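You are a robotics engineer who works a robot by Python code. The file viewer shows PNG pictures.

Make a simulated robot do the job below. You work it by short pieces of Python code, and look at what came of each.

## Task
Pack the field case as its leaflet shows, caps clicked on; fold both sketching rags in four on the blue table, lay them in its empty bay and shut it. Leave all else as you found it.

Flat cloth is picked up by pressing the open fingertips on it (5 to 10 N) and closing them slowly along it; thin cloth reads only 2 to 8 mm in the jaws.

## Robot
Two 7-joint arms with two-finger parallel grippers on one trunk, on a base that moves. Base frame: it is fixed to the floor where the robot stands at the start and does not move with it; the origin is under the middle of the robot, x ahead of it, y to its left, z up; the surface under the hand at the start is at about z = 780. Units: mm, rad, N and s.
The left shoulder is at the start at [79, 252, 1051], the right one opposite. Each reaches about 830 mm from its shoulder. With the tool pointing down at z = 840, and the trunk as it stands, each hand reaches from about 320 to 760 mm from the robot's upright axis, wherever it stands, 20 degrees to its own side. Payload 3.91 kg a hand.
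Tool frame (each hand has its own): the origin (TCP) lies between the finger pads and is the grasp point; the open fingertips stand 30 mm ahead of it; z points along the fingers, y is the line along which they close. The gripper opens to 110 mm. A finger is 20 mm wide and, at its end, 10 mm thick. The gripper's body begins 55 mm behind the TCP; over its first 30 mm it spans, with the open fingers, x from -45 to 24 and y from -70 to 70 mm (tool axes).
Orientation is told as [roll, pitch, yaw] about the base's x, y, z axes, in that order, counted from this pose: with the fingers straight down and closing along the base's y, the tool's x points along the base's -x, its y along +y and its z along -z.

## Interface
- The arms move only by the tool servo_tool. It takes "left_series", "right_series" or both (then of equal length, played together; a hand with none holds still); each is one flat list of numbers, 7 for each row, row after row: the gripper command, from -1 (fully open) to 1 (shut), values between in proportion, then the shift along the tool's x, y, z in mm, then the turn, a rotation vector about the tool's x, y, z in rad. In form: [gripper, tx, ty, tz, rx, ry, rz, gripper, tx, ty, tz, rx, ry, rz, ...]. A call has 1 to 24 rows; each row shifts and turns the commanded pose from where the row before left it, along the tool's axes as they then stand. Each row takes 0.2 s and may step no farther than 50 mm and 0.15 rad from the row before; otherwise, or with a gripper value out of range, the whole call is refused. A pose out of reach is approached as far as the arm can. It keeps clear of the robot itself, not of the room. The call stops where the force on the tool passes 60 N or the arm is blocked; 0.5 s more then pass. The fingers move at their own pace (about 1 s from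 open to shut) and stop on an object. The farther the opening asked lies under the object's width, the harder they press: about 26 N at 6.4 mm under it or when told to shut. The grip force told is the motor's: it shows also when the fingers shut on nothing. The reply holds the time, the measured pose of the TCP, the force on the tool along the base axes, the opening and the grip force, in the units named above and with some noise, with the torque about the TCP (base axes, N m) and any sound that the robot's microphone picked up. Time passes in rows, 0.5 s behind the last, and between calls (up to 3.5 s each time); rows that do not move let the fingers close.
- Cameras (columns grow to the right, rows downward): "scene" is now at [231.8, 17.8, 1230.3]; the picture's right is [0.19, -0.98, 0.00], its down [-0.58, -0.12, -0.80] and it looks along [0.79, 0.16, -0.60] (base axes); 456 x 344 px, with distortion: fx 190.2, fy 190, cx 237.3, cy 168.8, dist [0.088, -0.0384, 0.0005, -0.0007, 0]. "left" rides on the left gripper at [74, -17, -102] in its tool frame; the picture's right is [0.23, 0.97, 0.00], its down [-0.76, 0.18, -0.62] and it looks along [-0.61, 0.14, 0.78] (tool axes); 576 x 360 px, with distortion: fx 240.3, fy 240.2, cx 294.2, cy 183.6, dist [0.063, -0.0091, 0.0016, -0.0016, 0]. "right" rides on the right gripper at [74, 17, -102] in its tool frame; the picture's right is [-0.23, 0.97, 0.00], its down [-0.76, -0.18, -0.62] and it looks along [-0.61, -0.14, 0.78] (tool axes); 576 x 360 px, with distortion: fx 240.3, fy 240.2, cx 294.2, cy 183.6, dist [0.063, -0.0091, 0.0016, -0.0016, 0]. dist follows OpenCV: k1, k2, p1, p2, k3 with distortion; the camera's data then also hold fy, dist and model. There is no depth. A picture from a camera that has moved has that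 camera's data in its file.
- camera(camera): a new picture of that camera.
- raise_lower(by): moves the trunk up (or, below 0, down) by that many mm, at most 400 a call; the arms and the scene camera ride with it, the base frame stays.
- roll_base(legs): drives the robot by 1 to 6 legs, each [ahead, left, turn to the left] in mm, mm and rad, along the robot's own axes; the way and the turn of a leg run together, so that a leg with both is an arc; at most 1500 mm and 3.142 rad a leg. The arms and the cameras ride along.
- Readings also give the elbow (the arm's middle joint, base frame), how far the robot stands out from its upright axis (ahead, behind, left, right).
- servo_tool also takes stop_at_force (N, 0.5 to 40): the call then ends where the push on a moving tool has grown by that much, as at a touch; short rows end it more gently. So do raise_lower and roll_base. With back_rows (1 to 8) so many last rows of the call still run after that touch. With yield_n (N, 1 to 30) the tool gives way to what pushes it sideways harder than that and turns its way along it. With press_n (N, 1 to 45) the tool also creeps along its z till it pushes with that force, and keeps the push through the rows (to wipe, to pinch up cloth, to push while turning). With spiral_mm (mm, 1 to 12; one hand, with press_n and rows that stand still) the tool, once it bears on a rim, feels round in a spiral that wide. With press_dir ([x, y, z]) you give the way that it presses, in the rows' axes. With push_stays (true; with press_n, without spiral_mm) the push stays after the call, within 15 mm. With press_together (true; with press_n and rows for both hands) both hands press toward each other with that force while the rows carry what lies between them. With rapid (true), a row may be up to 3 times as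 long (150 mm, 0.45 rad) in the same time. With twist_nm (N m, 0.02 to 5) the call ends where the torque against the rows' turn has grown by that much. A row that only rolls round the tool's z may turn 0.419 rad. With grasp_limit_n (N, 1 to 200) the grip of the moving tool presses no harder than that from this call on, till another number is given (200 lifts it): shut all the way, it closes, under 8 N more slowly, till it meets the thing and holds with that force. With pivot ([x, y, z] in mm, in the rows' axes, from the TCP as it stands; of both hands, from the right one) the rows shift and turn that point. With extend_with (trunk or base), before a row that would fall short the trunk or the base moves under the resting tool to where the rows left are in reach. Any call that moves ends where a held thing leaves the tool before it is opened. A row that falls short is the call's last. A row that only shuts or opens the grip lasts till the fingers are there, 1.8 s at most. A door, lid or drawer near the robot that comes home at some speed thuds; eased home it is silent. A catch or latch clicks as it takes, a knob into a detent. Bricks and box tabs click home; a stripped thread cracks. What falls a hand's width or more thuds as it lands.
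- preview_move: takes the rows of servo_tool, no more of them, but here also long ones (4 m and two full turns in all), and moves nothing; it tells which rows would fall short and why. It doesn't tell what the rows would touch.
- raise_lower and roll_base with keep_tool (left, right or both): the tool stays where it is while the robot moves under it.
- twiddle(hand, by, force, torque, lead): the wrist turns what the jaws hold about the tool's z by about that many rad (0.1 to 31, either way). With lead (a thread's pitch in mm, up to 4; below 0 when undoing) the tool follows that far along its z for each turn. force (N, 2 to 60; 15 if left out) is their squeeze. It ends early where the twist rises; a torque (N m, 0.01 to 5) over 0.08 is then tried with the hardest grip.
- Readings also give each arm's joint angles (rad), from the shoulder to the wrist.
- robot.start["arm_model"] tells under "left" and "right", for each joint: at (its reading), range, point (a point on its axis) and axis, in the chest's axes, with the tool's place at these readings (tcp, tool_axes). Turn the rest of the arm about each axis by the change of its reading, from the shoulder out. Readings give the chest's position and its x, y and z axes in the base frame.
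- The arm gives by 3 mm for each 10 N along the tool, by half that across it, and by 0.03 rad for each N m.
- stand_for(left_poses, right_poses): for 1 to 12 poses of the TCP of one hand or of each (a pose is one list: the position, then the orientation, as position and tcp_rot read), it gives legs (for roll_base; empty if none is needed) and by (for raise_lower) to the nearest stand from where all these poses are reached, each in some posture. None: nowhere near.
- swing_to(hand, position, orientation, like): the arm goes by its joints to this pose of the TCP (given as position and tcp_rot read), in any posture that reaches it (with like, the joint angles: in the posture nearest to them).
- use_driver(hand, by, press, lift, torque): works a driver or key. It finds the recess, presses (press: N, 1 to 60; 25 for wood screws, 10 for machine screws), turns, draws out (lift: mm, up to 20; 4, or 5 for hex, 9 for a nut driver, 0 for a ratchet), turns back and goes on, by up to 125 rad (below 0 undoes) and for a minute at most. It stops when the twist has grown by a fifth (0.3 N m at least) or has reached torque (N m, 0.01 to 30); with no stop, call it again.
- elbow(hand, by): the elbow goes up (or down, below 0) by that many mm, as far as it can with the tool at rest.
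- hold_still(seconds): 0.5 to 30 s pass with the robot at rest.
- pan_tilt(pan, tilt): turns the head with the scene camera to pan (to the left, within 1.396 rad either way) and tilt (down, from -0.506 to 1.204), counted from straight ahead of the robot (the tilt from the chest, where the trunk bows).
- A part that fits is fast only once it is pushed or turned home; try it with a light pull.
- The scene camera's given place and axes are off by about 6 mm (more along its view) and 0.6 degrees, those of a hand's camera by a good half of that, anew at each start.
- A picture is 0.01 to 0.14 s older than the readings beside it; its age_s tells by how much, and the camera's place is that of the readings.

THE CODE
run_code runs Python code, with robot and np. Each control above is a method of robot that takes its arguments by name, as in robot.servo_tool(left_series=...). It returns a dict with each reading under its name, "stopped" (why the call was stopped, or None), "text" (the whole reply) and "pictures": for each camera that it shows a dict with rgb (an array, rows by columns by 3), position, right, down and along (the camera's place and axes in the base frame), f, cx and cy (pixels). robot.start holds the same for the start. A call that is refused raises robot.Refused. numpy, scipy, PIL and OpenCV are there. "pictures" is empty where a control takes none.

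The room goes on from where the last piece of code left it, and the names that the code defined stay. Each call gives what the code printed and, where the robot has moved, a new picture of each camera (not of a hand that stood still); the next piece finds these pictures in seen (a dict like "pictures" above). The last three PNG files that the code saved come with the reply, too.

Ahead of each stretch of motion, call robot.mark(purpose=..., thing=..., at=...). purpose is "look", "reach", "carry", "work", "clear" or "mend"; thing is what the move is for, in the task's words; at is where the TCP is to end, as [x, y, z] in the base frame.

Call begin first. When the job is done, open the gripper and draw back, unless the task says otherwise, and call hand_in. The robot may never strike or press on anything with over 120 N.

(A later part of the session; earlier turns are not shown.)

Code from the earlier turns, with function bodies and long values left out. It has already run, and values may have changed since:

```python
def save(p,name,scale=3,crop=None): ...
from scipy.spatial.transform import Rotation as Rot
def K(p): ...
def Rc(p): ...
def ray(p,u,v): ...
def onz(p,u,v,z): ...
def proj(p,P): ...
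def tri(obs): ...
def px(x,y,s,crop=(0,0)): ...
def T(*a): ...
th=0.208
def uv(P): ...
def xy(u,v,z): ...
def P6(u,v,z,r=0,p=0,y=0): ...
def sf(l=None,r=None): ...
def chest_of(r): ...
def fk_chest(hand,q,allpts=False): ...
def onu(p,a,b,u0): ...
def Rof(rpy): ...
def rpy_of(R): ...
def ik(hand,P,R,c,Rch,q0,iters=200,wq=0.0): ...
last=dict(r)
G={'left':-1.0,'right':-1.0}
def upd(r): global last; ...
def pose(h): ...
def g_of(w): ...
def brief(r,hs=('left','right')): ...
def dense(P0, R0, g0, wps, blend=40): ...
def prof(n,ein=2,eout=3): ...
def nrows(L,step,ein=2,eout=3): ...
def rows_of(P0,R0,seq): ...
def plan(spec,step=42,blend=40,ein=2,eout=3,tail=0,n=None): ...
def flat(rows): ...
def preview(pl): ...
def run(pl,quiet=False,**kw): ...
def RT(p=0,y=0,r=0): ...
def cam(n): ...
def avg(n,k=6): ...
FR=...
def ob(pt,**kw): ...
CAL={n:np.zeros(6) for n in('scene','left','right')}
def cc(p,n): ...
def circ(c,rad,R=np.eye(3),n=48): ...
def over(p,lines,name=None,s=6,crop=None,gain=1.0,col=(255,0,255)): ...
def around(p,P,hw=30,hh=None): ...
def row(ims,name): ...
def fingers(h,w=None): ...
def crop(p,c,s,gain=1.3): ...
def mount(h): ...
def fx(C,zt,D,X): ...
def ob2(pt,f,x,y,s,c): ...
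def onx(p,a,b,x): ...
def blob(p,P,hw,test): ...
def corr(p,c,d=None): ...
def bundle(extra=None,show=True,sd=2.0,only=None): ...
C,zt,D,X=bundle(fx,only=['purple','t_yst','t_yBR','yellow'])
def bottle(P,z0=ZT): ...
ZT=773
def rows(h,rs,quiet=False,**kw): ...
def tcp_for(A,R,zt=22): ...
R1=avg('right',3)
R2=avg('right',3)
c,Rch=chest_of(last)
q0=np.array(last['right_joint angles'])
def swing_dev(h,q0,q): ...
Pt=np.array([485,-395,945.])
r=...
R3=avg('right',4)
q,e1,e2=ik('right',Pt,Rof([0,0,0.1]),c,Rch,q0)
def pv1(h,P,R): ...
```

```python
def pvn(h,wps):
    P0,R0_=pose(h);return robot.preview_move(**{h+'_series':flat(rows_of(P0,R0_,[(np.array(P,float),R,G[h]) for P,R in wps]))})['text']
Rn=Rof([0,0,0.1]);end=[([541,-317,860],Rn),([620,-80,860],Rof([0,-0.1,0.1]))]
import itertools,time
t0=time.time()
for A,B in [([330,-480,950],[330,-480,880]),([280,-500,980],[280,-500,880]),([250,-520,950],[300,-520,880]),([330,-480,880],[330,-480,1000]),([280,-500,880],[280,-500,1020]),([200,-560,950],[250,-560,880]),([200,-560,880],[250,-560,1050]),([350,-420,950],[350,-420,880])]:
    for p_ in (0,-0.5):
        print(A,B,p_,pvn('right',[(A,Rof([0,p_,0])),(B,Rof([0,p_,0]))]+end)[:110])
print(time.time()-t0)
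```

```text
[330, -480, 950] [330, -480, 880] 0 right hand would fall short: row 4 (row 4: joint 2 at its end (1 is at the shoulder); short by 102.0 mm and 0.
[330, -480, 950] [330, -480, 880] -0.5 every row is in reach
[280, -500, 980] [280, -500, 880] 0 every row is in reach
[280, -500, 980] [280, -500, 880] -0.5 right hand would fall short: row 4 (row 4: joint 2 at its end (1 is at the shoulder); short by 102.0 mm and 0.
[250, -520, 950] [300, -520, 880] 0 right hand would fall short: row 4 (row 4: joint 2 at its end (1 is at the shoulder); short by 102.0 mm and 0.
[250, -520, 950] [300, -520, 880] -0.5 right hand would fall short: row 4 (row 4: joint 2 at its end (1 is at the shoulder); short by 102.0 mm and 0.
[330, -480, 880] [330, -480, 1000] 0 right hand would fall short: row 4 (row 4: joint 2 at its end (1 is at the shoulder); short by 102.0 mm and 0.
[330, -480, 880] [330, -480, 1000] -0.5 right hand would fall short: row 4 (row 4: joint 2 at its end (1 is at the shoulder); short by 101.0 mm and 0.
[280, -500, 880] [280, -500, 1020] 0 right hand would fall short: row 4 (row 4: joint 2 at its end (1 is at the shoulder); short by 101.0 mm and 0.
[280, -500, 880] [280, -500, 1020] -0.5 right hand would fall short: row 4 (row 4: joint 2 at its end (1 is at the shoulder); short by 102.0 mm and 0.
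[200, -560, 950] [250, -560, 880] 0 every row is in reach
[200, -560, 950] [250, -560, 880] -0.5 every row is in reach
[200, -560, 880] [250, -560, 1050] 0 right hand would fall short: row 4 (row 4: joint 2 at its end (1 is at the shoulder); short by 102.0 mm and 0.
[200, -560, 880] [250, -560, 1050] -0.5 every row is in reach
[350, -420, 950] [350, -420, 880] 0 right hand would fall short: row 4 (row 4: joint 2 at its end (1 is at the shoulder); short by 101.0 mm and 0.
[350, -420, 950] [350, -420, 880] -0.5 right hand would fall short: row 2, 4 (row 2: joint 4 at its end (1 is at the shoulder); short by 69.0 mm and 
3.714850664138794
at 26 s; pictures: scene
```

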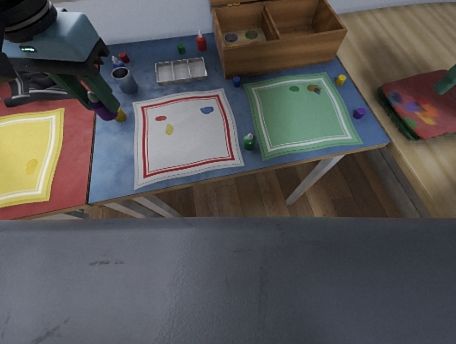

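```python
Pc=X['pcap'].copy()
def test(A,B,p_,step=42):
    wps=[(A,Rof([0,p_,0]),None),(B,Rof([0,p_,0]),None),([Pc[0]-8,Pc[1]-3,870],Rof([0,0,th]),g_of(44))]
    pl=plan({'right':wps},step=step,blend=30)
    rr=pl['right']+rows_of(np.array(wps[-1][0]),wps[-1][1],[(np.array([620,-80,860.]),Rof([0,-0.1,0.1]),0)])
    if len(rr)>24: return None,pl
    return preview({'right':rr}).startswith('every'),pl
for p_ in (0,-0.25,-0.5):
    for xa in (330,300,270,240):
        print(p_,xa,[(ya,test([xa,ya,970],[xa+10,ya,880],p_)[0]) for ya in (-460,-490,-520,-550)])
```

```text
0 330 [(-460, False), (-490, False), (-520, False), (-550, False)]
0 300 [(-460, False), (-490, False), (-520, False), (-550, False)]
0 270 [(-460, False), (-490, False), (-520, False), (-550, False)]
0 240 [(-460, False), (-490, False), (-520, False), (-550, False)]
-0.25 330 [(-460, False), (-490, False), (-520, False), (-550, False)]
-0.25 300 [(-460, False), (-490, False), (-520, False), (-550, False)]
-0.25 270 [(-460, False), (-490, False), (-520, False), (-550, False)]
-0.25 240 [(-460, False), (-490, False), (-520, False), (-550, False)]
-0.5 330 [(-460, False), (-490, False), (-520, False), (-550, False)]
-0.5 300 [(-460, False), (-490, False), (-520, False), (-550, False)]
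-0.5 270 [(-460, False), (-490, False), (-520, False), (-550, False)]
-0.5 240 [(-460, False), (-490, False), (-520, False), (-550, False)]
at 26 s; pictures: scene
```

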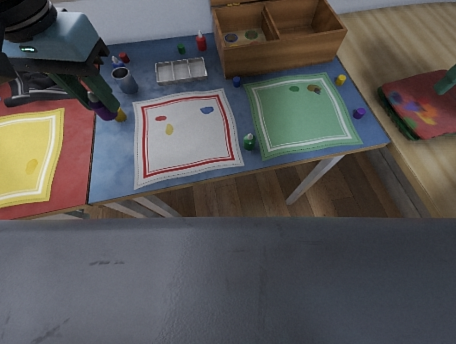

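```python
def test(A,B,p_,step=42):
    wps=[(A,Rof([0,p_,0]),None),(B,Rof([0,p_,0]),None),([Pc[0]-8,Pc[1]-3,870],Rof([0,0,th]),g_of(44))]
    pl=plan({'right':wps},step=step,blend=30)
    rr=pl['right']+rows_of(np.array(wps[-1][0]),wps[-1][1],[(np.array([620,-80,860.]),Rof([0,-0.1,0.1]),0)])
    return len(rr),preview({'right':rr})[:130]
print(test([270,-520,970],[280,-520,880],0));print(test([330,-490,970],[330,-490,880],-.5))
def sim(h,wps,q=None,show=4):
    q=np.array(last[h+'_joint angles']) if q is None else q
    c,Rch=chest_of(last);f,L=dense(*pose(h),0,wps,30);n=int(L/12)
    for i in range(1,n+1):
        P,R,_=f(L*i/n);q,e1,e2=ik(h,P,R,c,Rch,q,30)
        if i%show==0 or i==n: print(P,np.round(q,2).tolist(),round(e1,1),c+Rch@fk_chest(h,q,True)[2][3])
sim('right',[([300,-500,930],Rof([0,-0.3,0]),None)])
```

```text
(20, 'right hand would fall short: row 20 (row 20: joint 2 at its end (1 is at the shoulder); short by 101.0 mm and 0.052 rad; another p')
(17, 'right hand would fall short: row 17 (row 17: joint 2 at its end (1 is at the shoulder); short by 101.0 mm and 0.052 rad; another p')
[ 441.5 -419.2  941.2] [-1.01, 1.76, 1.83, 2.01, 1.64, -1.74, 0.54] 0.0 [ 169.7 -573.5 1058.1]
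[ 397.9 -444.   937.7] [-1.02, 1.56, 1.84, 2.15, 1.63, -1.65, 0.51] 0.0 [ 104.  -585.1 1058.9]
[ 354.4 -468.9  934.3] [-1.02, 1.35, 1.83, 2.26, 1.63, -1.56, 0.44] 0.0 [  33.5 -583.  1059.9]
[ 310.9 -493.8  930.9] [-0.99, 1.13, 1.8, 2.33, 1.64, -1.47, 0.33] 0.0 [ -37.1 -565.4 1057.5]
[ 300. -500.  930.] [-0.98, 1.07, 1.79, 2.35, 1.64, -1.45, 0.29] 0.0 [ -54.  -558.7 1055.9]
at 26 s; pictures: scene
```

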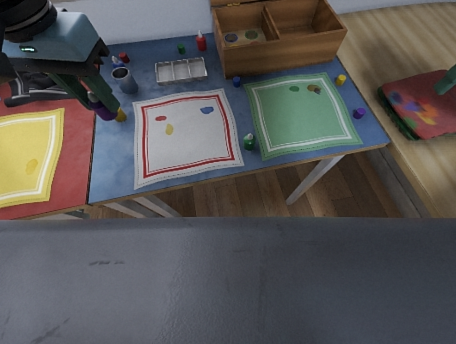

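```python
def go(spec,purpose,thing,step=42,blend=40,ein=2,eout=3,tail=0,quiet=False,check=True,**kw):
    pl=plan(spec,step,blend,ein,eout,tail)
    if check:
        n=len(next(iter(pl.values())))
        if n<=24: t=preview(pl)
        else: t=preview(plan(spec,step*n/20,blend,ein,eout))
        if not t.startswith('every'): print('NOT RUN:',t); raise RuntimeError('preview')
    h=list(spec)[0]
    robot.mark(purpose=purpose,thing=thing,at=[float(a) for a in spec[h][-1][0]])
    return run(pl,quiet,**kw)
r=go({'right':[([362,-464,925],Rof([0,-0.25,0.05]),None)]},'mend',"right arm's posture")
print(r['right_elbow'])
if r['right_joint angles'][1]<1.5:
    r=upd(robot.elbow(hand='right',by=-90));brief(r,['right']);print(r['right_elbow'])
wps=[([Pc[0]-8,Pc[1]-3,870],Rof([0,0,th]),g_of(44))]
pl=plan({'right':wps})
print(preview({'right':pl['right']+rows_of(np.array(wps[-1][0]),wps[-1][1],[(np.array([620,-80,860.]),Rof([0,-0.1,0.1]),0)])}))
```

```text
t=27.5 stopped=None
 right uvz=[ 258.4 -527.9  925.6] rot=[-0.003, -0.246, -0.157] F=[-0.4, -0.2, 0.1] w=52.1 gf=0.2 q=[-0.81, 1.36, 1.61, 2.28, 1.58, -1.55, 0.44]
 right joints allow a turn about the tool's z of: [2.443, -3.316]
[38.0, -584.0, 1045.9]
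t=29.6 stopped=None
 right uvz=[ 258.4 -529.   926.5] rot=[-0.002, -0.246, -0.159] F=[-0.4, -0.1, -0.1] w=52.1 gf=0.0 q=[0.25, 1.23, 0.76, 2.27, 1.46, -1.87, 0.42]
[70.0, -572.0, 957.1]
right hand would fall short: row 9 (row 9: joint 2 at its end (1 is at the shoulder); short by 101.0 mm and 0.052 rad; another posture of the arm reaches the last pose; with extend_with the robot looks for a place from which the rows are in reach)
at 30 s; pictures: scene, right
```

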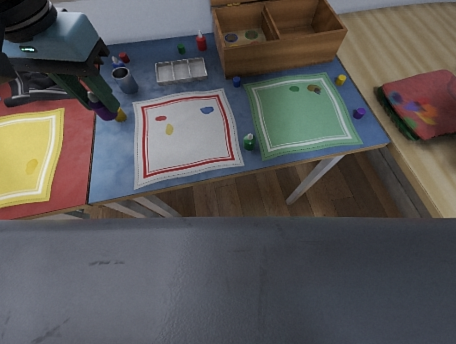

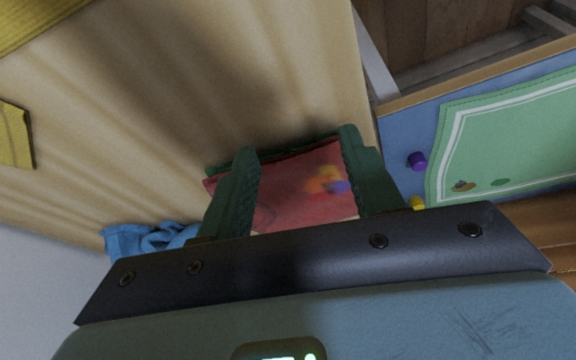

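```python
def test(wps,step=42):
    wps=wps+[([Pc[0]-8,Pc[1]-3,860],Rof([0,0,th]),g_of(44))]
    pl=plan({'right':wps},step=step,blend=30)
    rr=pl['right']+rows_of(np.array(wps[-1][0]),wps[-1][1],[(np.array([620,-80,860.]),Rof([0,-0.1,0.1]),0)])
    return preview({'right':rr})[:5]
for M in ([450,-400,880],[480,-380,850],[520,-330,860],[500,-420,870],[430,-350,870]):
    print(M,[(p_,r_,test([(M,Rof([r_,p_,0.1]),None)])) for p_ in (0,-0.3,-0.6) for r_ in (0,0.3,-0.3)])
sim('right',[([Pc[0]-8,Pc[1]-3,860],Rof([0,0,th]),None)],show=3)
```

```text
[450, -400, 880] [(0, 0, 'right'), (0, 0.3, 'right'), (0, -0.3, 'right'), (-0.3, 0, 'right'), (-0.3, 0.3, 'right'), (-0.3, -0.3, 'right'), (-0.6, 0, 'right'), (-0.6, 0.3, 'every'), (-0.6, -0.3, 'right')]
[480, -380, 850] [(0, 0, 'right'), (0, 0.3, 'right'), (0, -0.3, 'right'), (-0.3, 0, 'right'), (-0.3, 0.3, 'right'), (-0.3, -0.3, 'right'), (-0.6, 0, 'right'), (-0.6, 0.3, 'every'), (-0.6, -0.3, 'right')]
[520, -330, 860] [(0, 0, 'right'), (0, 0.3, 'right'), (0, -0.3, 'right'), (-0.3, 0, 'right'), (-0.3, 0.3, 'right'), (-0.3, -0.3, 'right'), (-0.6, 0, 'right'), (-0.6, 0.3, 'right'), (-0.6, -0.3, 'right')]
[500, -420, 870] [(0, 0, 'right'), (0, 0.3, 'right'), (0, -0.3, 'right'), (-0.3, 0, 'right'), (-0.3, 0.3, 'right'), (-0.3, -0.3, 'right'), (-0.6, 0, 'right'), (-0.6, 0.3, 'every'), (-0.6, -0.3, 'right')]
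[430, -350, 870] [(0, 0, 'right'), (0, 0.3, 'right'), (0, -0.3, 'right'), (-0.3, 0, 'right'), (-0.3, 0.3, 'right'), (-0.3, -0.3, 'right'), (-0.6, 0, 'right'), (-0.6, 0.3, 'every'), (-0.6, -0.3, 'right')]
[ 389.1 -441.4  916. ] [0.27, 1.41, 0.58, 2.23, 1.5, -1.7, 0.5] 0.0 [  91.3 -583.  1007.6]
[ 416.  -418.5  905.5] [0.22, 1.68, 0.43, 2.17, 1.6, -1.44, 0.55] 0.0 [ 120.9 -581.6 1087.2]
[ 443.  -395.7  895. ] [0.05, 1.91, 0.46, 2.1, 1.71, -1.24, 0.57] 0.0 [ 164.2 -561.1 1145.7]
[ 469.9 -372.8  884.5] [-0.1, 2.08, 0.52, 2.01, 1.79, -1.15, 0.55] 0.0 [ 208.5 -535.6 1171.6]
[ 496.9 -350.   874. ] [-0.23, 2.21, 0.59, 1.91, 1.87, -1.1, 0.52] 0.0 [ 249.2 -508.6 1181.2]
[ 523.8 -327.1  863.5] [-0.34, 2.33, 0.65, 1.78, 1.95, -1.1, 0.48] 0.0 [ 285.6 -480.6 1180.7]
[ 532.8 -319.5  860. ] [-0.38, 2.37, 0.66, 1.74, 1.97, -1.1, 0.46] 0.0 [ 296.8 -471.  1178.9]
at 30 s; pictures: scene
```

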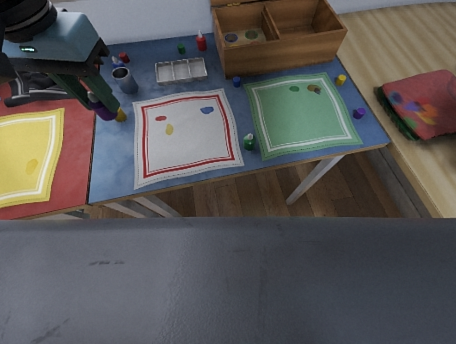

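```python
c,Rch=chest_of(last);q0=np.array(last['right_joint angles'])
Pt=np.array([Pc[0]-15,Pc[1]-5,890.])
q,e1,e2=ik('right',Pt,Rof([0,0,th]),c,Rch,[1.75,0.8,-0.9,1.75,1.5,-1.85,0.7]);print(np.round(q,2).tolist(),e1,swing_dev('right',q0,q))
Ps=np.array([c+Rch@fk_chest('right',q0+(q-q0)*t)[0] for t in np.linspace(0,1,9)]);print(Ps)
if Ps[:,2].min()>865:
    robot.mark(purpose="reach", thing="purple cap", at=list(Pt))
    r=upd(robot.swing_to(hand='right',position=[float(a) for a in Pt],orientation=[0,0,th],like=[float(a) for a in q]));brief(r,['right'])
    R4=avg('right',4);save(R4,'a.png',2.5)
```

```text
[1.76, 0.91, -0.96, 1.76, 1.39, -1.91, 0.54] 0.06692615864653442 (np.float64(32.61731624238208), np.float64(872.7723759430565))
[[ 362.  -464.2  926. ]
 [ 379.2 -454.7  908.6]
 [ 399.4 -439.2  893.6]
 [ 421.5 -419.   882.4]
 [ 444.3 -395.9  875.4]
 [ 466.5 -372.1  872.8]
 [ 487.6 -350.1  874.4]
 [ 507.3 -332.4  880.1]
 [ 525.8 -321.5  890. ]]
t=34.5 stopped=None
 right uvz=[ 448.  -423.3  889.8] rot=[-0.002, 0.001, -0.004] F=[-0.3, 0.0, 0.4] w=52.1 gf=0.1 q=[1.81, 0.93, -1.03, 1.76, 1.42, -1.87, 0.56]
at 34 s; pictures: scene, right, a.png
```

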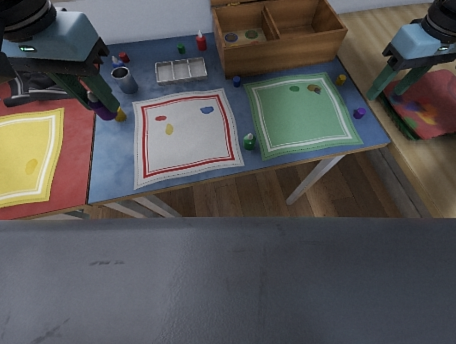

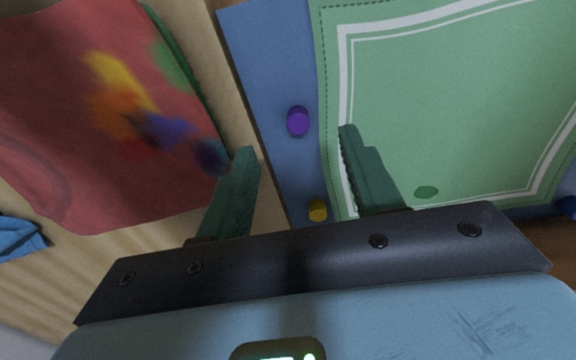

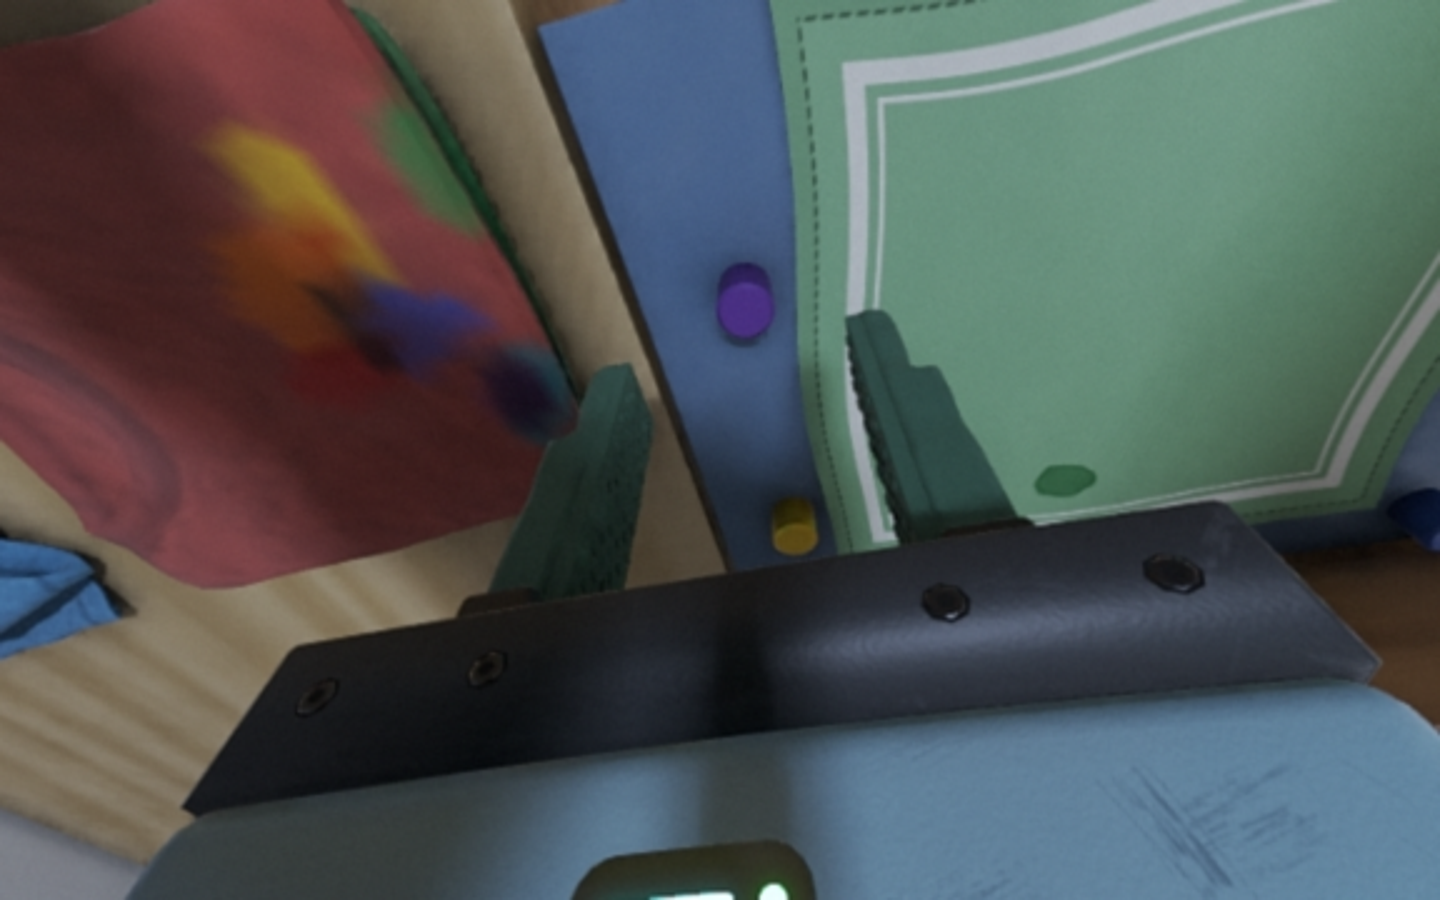

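```python
FR.update(R1=(R1,'right'),R2=(R2,'right'),R3=(R3,'right'),R4=(R4,'right'))
ob('t_gFR',R1=(131,77),R3=(960,93));ob('t_gFL',R2=(637,2));ob('t_gBL',R1=(797,420),R2=(698,450),R4=(1376,508));ob('t_gBR',R1=(456,462),R2=(305,517))
ob('t_wBL',R1=(1279,345),R2=(1138,361));ob('t_wBR',R2=(781,431));ob('t_red',R1=(1207,277),R2=(1075,301));ob('t_blue',R1=(981,317));ob('t_yst',R1=(1208,219),R2=(1073,248))
ob('t_gst',R2=(459,445),R3=(1187,439),R4=(1065,480));ob('t_cFL',R1=(861,437),R2=(764,461));ob('t_cFR',R1=(440,499),R2=(291,555))
ob('green',R1=(859,177),R2=(735,215));ob('yellow',R2=(1277,352));ob('blue',R1=(1260,497),R2=(1130,500))
ob('pcap',R1=(233,289),R3=(930,322),R4=(745,310));ob('ycap',R1=(384,443),R4=(795,541));ob('bcap',R1=(826,439),R2=(728,468));ob('cup',R1=(1283,451),R2=(1145,460))
C,zt,D,X=bundle(fx)
def capm(P,z0=ZT,h=21,r_=9.5): return [circ([P[0],P[1],z0],r_),circ([P[0],P[1],z0+h],r_)]
ims=[]
for f,n in(('R4','pcap'),('R4','ycap'),('R1','pcap'),('R2','bcap')):
    pp=corr(FR[f][0],C[FR[f][1]],D[f]);ims.append(over(pp,capm(X[n],zt-1,X[n][2]-zt+1),s=9,crop=around(pp,X[n]-[0,0,10],22),gain=1.5))
row(ims,'a.png')
```

```text
cost 118.66802475045898 n 458 zt 773.125775071865
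scene [0.8 1.9 7.9 0.5 3.8 4.2]
left [-1.  -1.6  7.1 -1.9 -1.2 -4.4]
right [-1.3 -1.3  0.1  1.7 -3.   2.2]
{'S0': array([ 0. , -0.1, -0.1,  1. ,  0.4, -0.5]), 'S3': array([ 0.2,  0.1,  0.3, -0.6, -1.4,  0.3]), 'S1': array([ 0.2, -0. , -0.5, -0.4,  1.1,  0.1]), 'L0': array([-3.2, -0.1,  0.5,  1.3, -0.3,  1. ]), 'L1': array([ 0.5,  0.1, -0.2,  0.9, -0.2,  0.8]), 'L2': array([-0.3,  1. , -0.2, -1.7, -3.9,  2.1]), 'R0': array([-1.1, -0.2, -0.8,  0.9,  4.8,  5. ]), 'L3': array([ 1.9, -0.5,  0.2, -6. ,  3.6,  1.9]), 'R1': array([-0.3,  0.4,  0.3, -1.9, -0.5, -7.1]), 'R2': array([-0.1, -1.2,  0.7, -0.1,  0.8, -5.1]), 'R3': array([ 0.1, -2.6, -0.4, -0.4, -1.6, -1.2]), 'R4': array([ 0.4,  3.7,  0.9,  4.1, -0.5,  2.8])}
bcap [ 645.2 -137.5  790.3] [0.7, 0.5, 0.5, 0.2, 0.2]
blue [754.8 180.3 817.2] [0.2, 0.1, 0.5, 0.4]
cFL [ 677.9 -110.1  855.2] [0.6, 0.4, 0.1, 0.8]
cFR [ 675.4 -442.4  856.8] [0.5, 0.3, 0.2]
cup [687.9 158.8 820. ] [0.5, 0.3, 0.4, 0.6]
gcap [814.    2.  788.8] [0.2, 0.2, 0.1, 0.5]
green [ 438.2 -124.3  825.2] [0.2, 0.9, 0.7, 0.3, 1.0, 0.4, 0.6]
pcap [ 464.3 -421.2  790.3] [0.9, 0.8, 0.4, 0.3, 0.5, 0.4, 0.0]
purple [506.8 186.6 824.2] [0.3, 0.1, 0.1, 0.2, 0.7, 0.2]
rcap [803.9 170.  789.9] [0.1, 0.1]
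red [805.4 -62.2 828.6] [0.8, 0.4, 0.3]
t_blue [569.8 -39.5 772.8] [0.3, 0.2, 0.4, 0.3, 0.1, 0.2]
t_cFL [ 669.8 -110.1  773.2] [0.3, 0.4, 0.3, 0.1, 0.3, 0.4]
t_cFR [ 673.4 -441.3  773.1] [2.4, 0.7, 0.2, 0.5, 0.7]
t_gBL [ 640.5 -155.8  773.1] [0.3, 0.4, 0.3, 0.3, 0.2, 0.4, 0.2]
t_gBR [ 632.9 -405.8  773.3] [0.7, 0.7, 0.8, 0.6, 0.9, 0.2, 0.7]
t_gFL [ 389.5 -145.9  773. ] [0.3, 0.4, 0.2, 0.5, 0.1, 0.7]
t_gFR [ 382.3 -396.2  773.5] [0.3, 0.4, 0.4, 0.3, 0.2, 0.1]
t_gst [ 592.2 -294.7  772.8] [0.1, 0.3, 0.6, 0.5, 0.3, 0.2, 0.6]
t_red [566.5  83.1 772.8] [0.3, 0.2, 0.1, 0.6, 0.3, 0.2, 0.2, 0.2]
t_wBL [632.6 153.1 773.7] [0.3, 0.1, 0.1, 0.2, 0.4, 0.4, 0.4]
t_wBR [638.4 -96.8 772.9] [0.2, 0.3, 0.7, 0.2, 0.2, 0.3]
t_wFL [379.8 149.8 773. ] [0.5, 0.3, 0.1, 0.3, 0.2]
t_wFR [ 386.2 -101.2  773.2] [0.4, 0.4, 0.3, 0.2, 0.2]
t_yBR [646.7 321.7 773.3] [0.1, 0.1, 0.1, 0.3, 0.2, 0.3]
t_yFR [393.1 317.3 773.2] [0.4, 0.4, 0.1, 0.1]
t_yst [526.   64.7 773.2] [0.2, 0.0, 0.2, 0.5, 0.1, 0.5, 0.1]
wblue [ 814.6 -155.7  793.8] [0.2, 0.1, 0.1]
wgreen [ 804.5 -217.8  801.1] [0.3, 0.2, 0.1]
ycap [ 584.3 -423.9  790.6] [0.5, 0.6, 0.9, 0.5, 0.0, 0.3]
yellow [589.2 182.9 823.9] [0.5, 0.5, 0.6, 0.3, 0.6, 1.9]
at 34 s; pictures: a.png
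```

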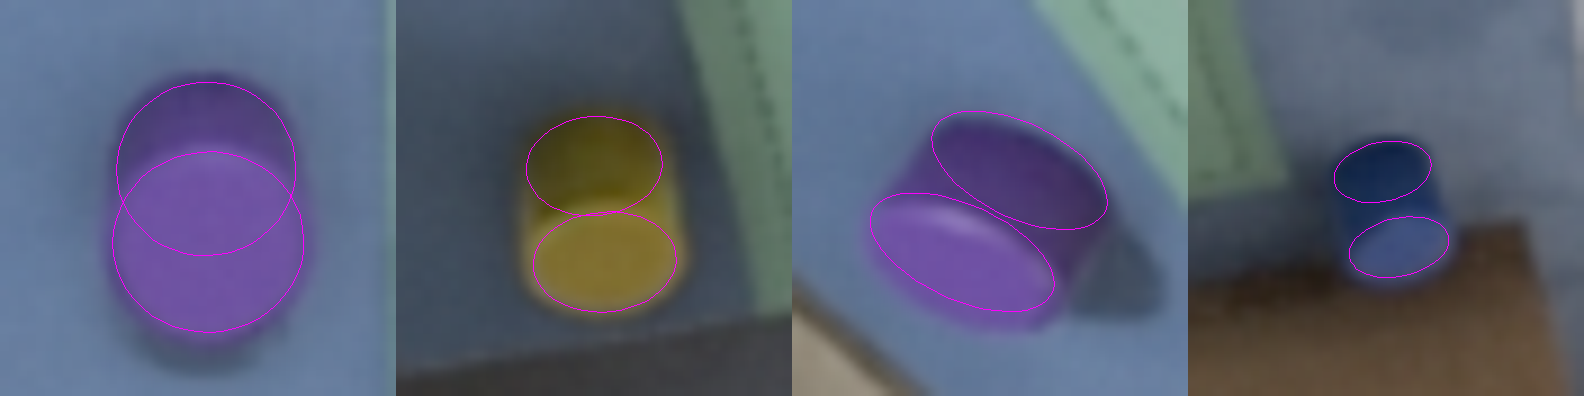

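```python
CAL.update({n:C[n].copy() for n in C})
Pc=onz(cc(R4,'right'),*px(745,310,2.5),791);print(uv(Pc))
Rg=RT()
r=go({'right':[([Pc[0],Pc[1],845],Rg,g_of(40)),([Pc[0],Pc[1],809],Rg,None)]},'reach','purple cap',step=25)
def capm(P,z0=ZT,h=19,r_=10): return [circ([P[0],P[1],z0],r_),circ([P[0],P[1],z0+h],r_)]
R5=avg('right',3);over(cc(R5,'right'),capm(Pc,772)+fingers('right'),'a.png',6,(200,70,400,220),1.4)
```

```text
[ 462.1 -425.6  791. ]
t=35.9 stopped=None
 right uvz=[ 461.6 -425.3  809.1] rot=[0.002, -0.002, 0.003] F=[-0.2, 0.1, 0.6] w=39.9 gf=0.2 q=[1.7, 0.91, -1.11, 1.7, 1.32, -1.7, 0.5]
 right joints allow a turn about the tool's z of: [2.618, -3.491]
at 36 s; pictures: scene, right, a.png
```

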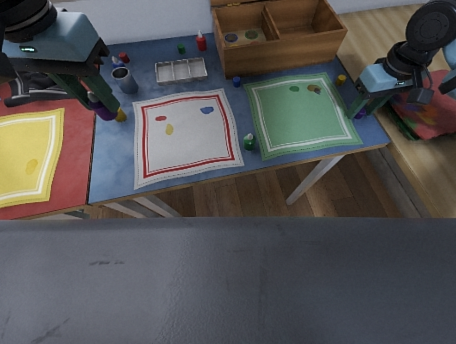

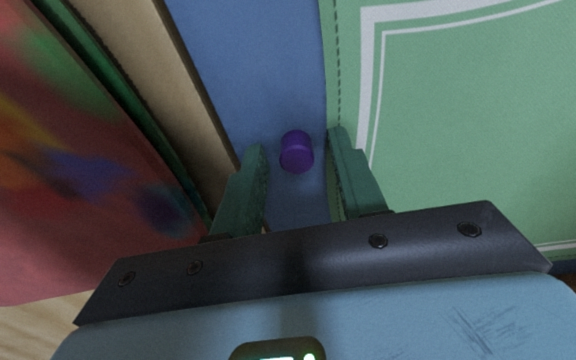

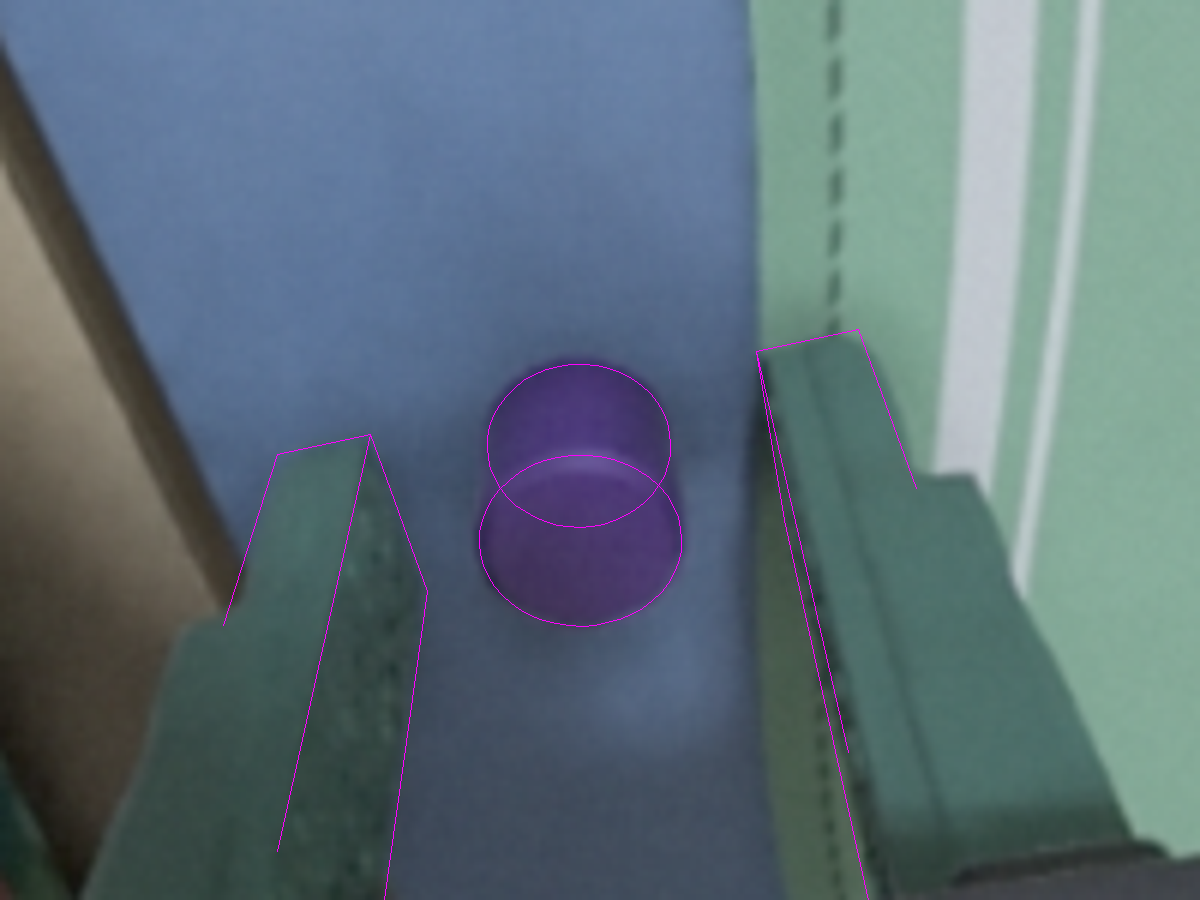

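```python
robot.mark(purpose="reach", thing="purple cap", at=list(pose('right')[0]))
r=rows('right',[[1,0,0,0,0,0,0]],grasp_limit_n=200)
assert 16<last['right_width']<23
P,R=pose('right')
r=go({'right':[(P+[0,0,50],None,None),([490,-270,960],Rof([0,0,0.15]),None)]},'carry','purple cap')
R6=avg('right',3)
tgt=xy(165,-135,0);x0,y0,h0=last['robot x, y, heading'];dth=th-h0
d=Rot.from_rotvec([0,0,-h0-dth/2]).apply(tgt-[x0,y0,0]);print(d,dth)
robot.mark(purpose="carry", thing="purple bottle", at=list(xy(165+441,-135+228,950)))
r=upd(robot.roll_base(legs=[[float(d[0]),float(d[1]),float(dth)]]));brief(r);print(r['robot x, y, heading'],uv(r['robot x, y, heading']))
r=upd(robot.pan_tilt(pan=0.0,tilt=0.85));print(r['head pan, tilt'])
S4=avg('scene');save(S4,'a.png',3);L5=avg('left',3);R7=avg('right',3);save(R7,'b.png',2.5);save(L5,'c.png',2.5)
```

```text
t=36.4 stopped=None
 right uvz=[ 461.6 -425.3  809. ] rot=[0.002, -0.002, 0.003] F=[0.0, 0.0, 0.5] w=20.2 gf=26.1 q=[1.7, 0.91, -1.11, 1.7, 1.32, -1.7, 0.5]
 right joints allow a turn about the tool's z of: [2.618, -3.491]
t=38.4 stopped=None
 right uvz=[ 424.6 -365.5  960.6] rot=[-0.002, -0.002, -0.06] F=[-0.3, 0.0, 0.5] w=20.2 gf=26.3 q=[2.2, 0.92, -1.33, 1.89, 1.69, -1.83, 0.84]
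 right joints allow a turn about the tool's z of: [2.094, -3.84]
[ 176.8 -117.3    0. ] 0.205
t=40.4 stopped=None
 left uvz=[606.8  93.2 949.9] rot=[-0.003, -0.002, -0.107] F=[0.3, -0.1, -0.6] w=27.7 gf=15.0 q=[2.35, 0.92, -1.51, 2.09, 1.78, -1.69, 1.08]
 right uvz=[ 655.2 -405.   960.2] rot=[-0.002, 0.0, 0.145] F=[-0.2, 0.0, 0.1] w=20.2 gf=25.3 q=[2.2, 0.92, -1.33, 1.89, 1.69, -1.83, 0.84]
[188.3, -95.0, 0.21] [ 164.6 -131.8    0.2]
[0.0, 0.853]
at 42 s; pictures: scene, right, left, a.png, b.png, c.png
```

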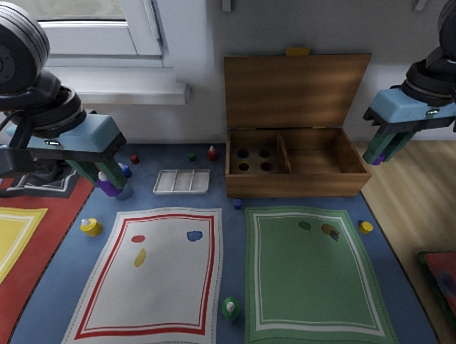

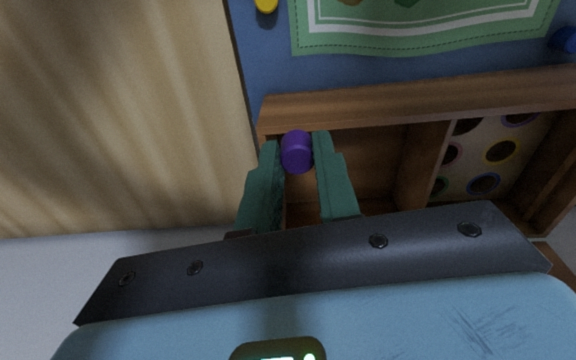

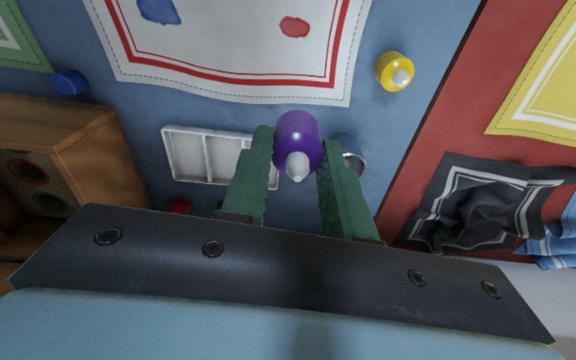

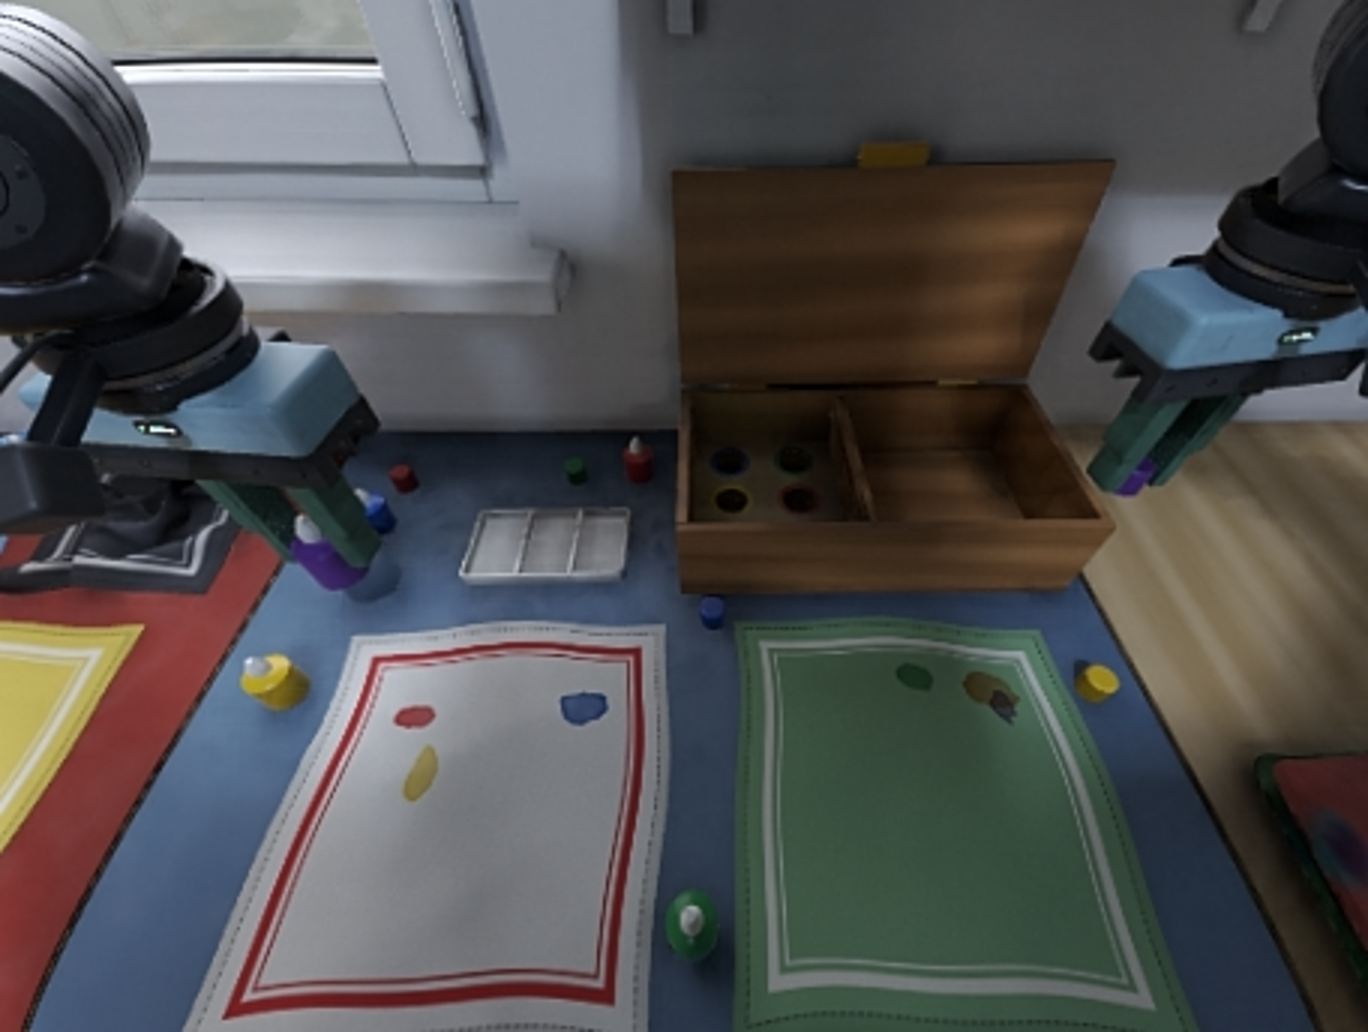

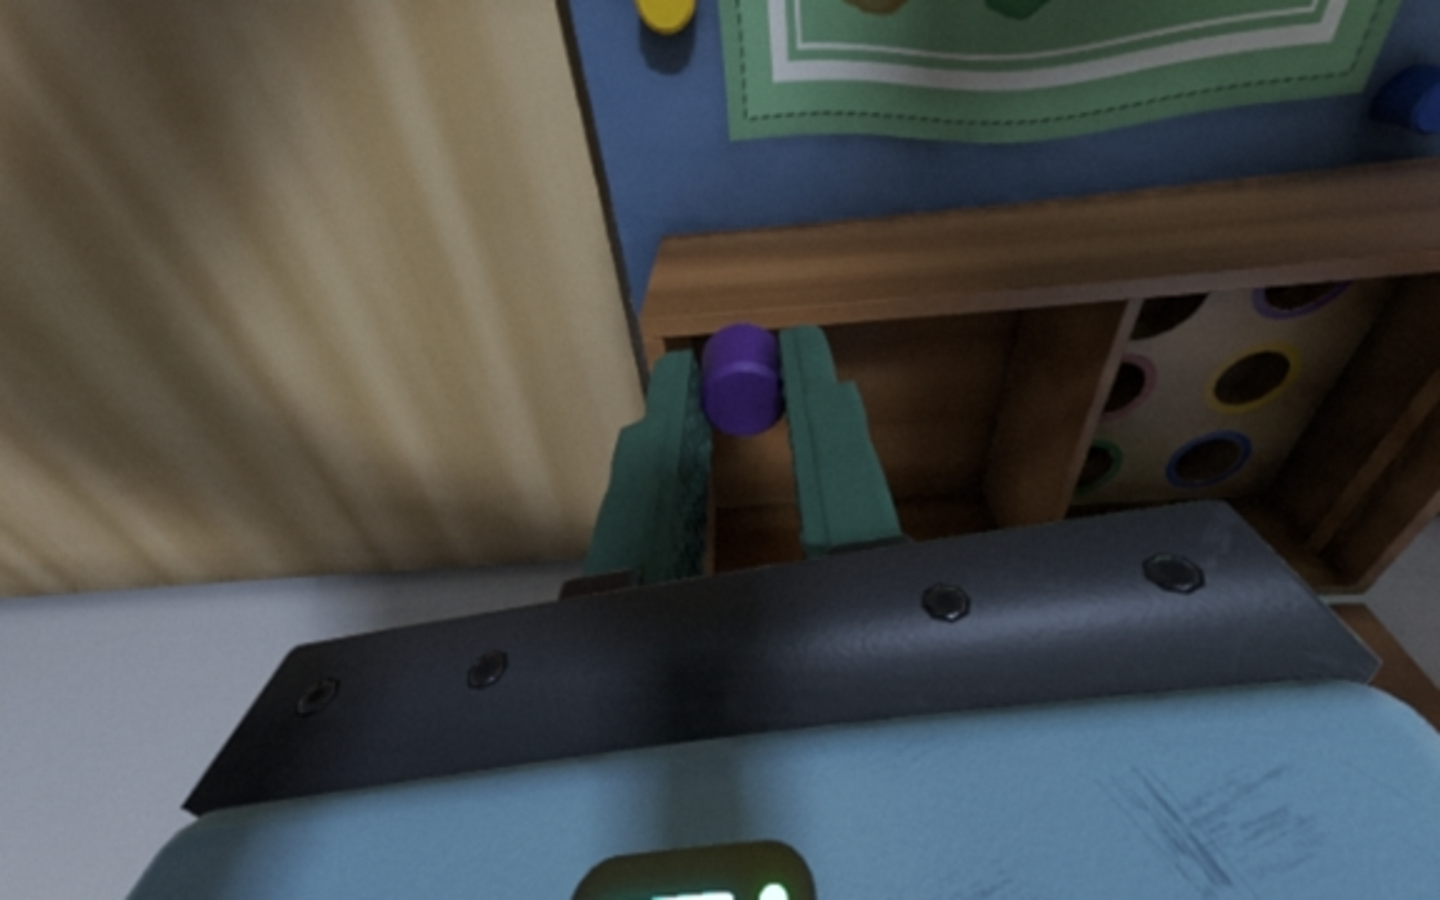

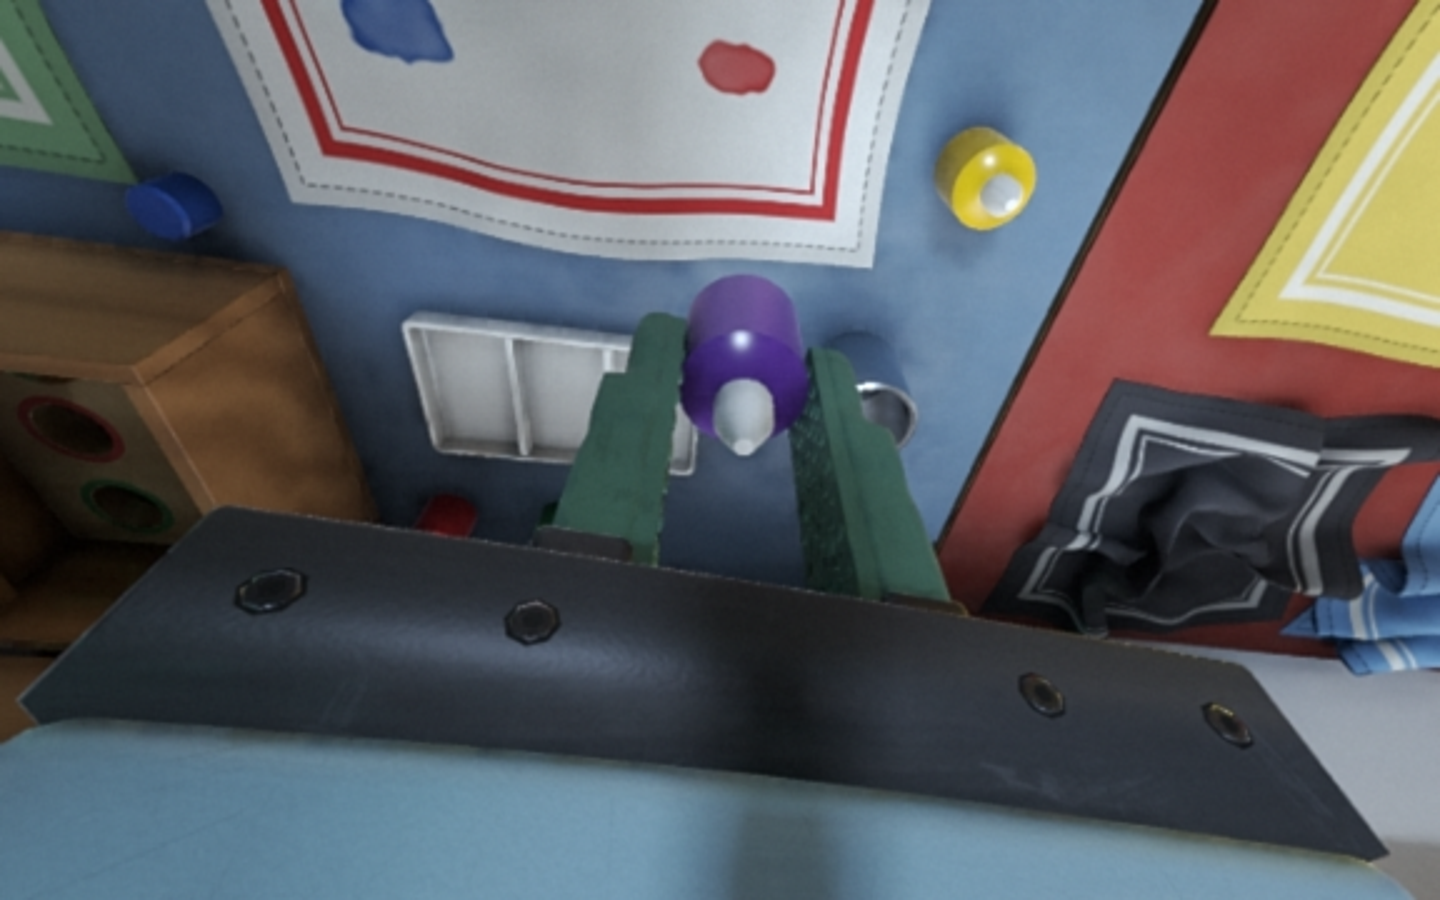

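```python
robot.mark(purpose="look", thing="leaflet", at=list(pose('left')[0]))
r=upd(robot.pan_tilt(pan=0.0,tilt=0.3));print(r['head pan, tilt'],r['stopped'])
S5=avg('scene',12);save(S5,'a.png',3)
r=upd(robot.pan_tilt(pan=0.0,tilt=0.85));print(r['head pan, tilt'])
```

```text
[0.0, 0.298] None
[0.0, 0.852]
at 44 s; pictures: scene, a.png
```

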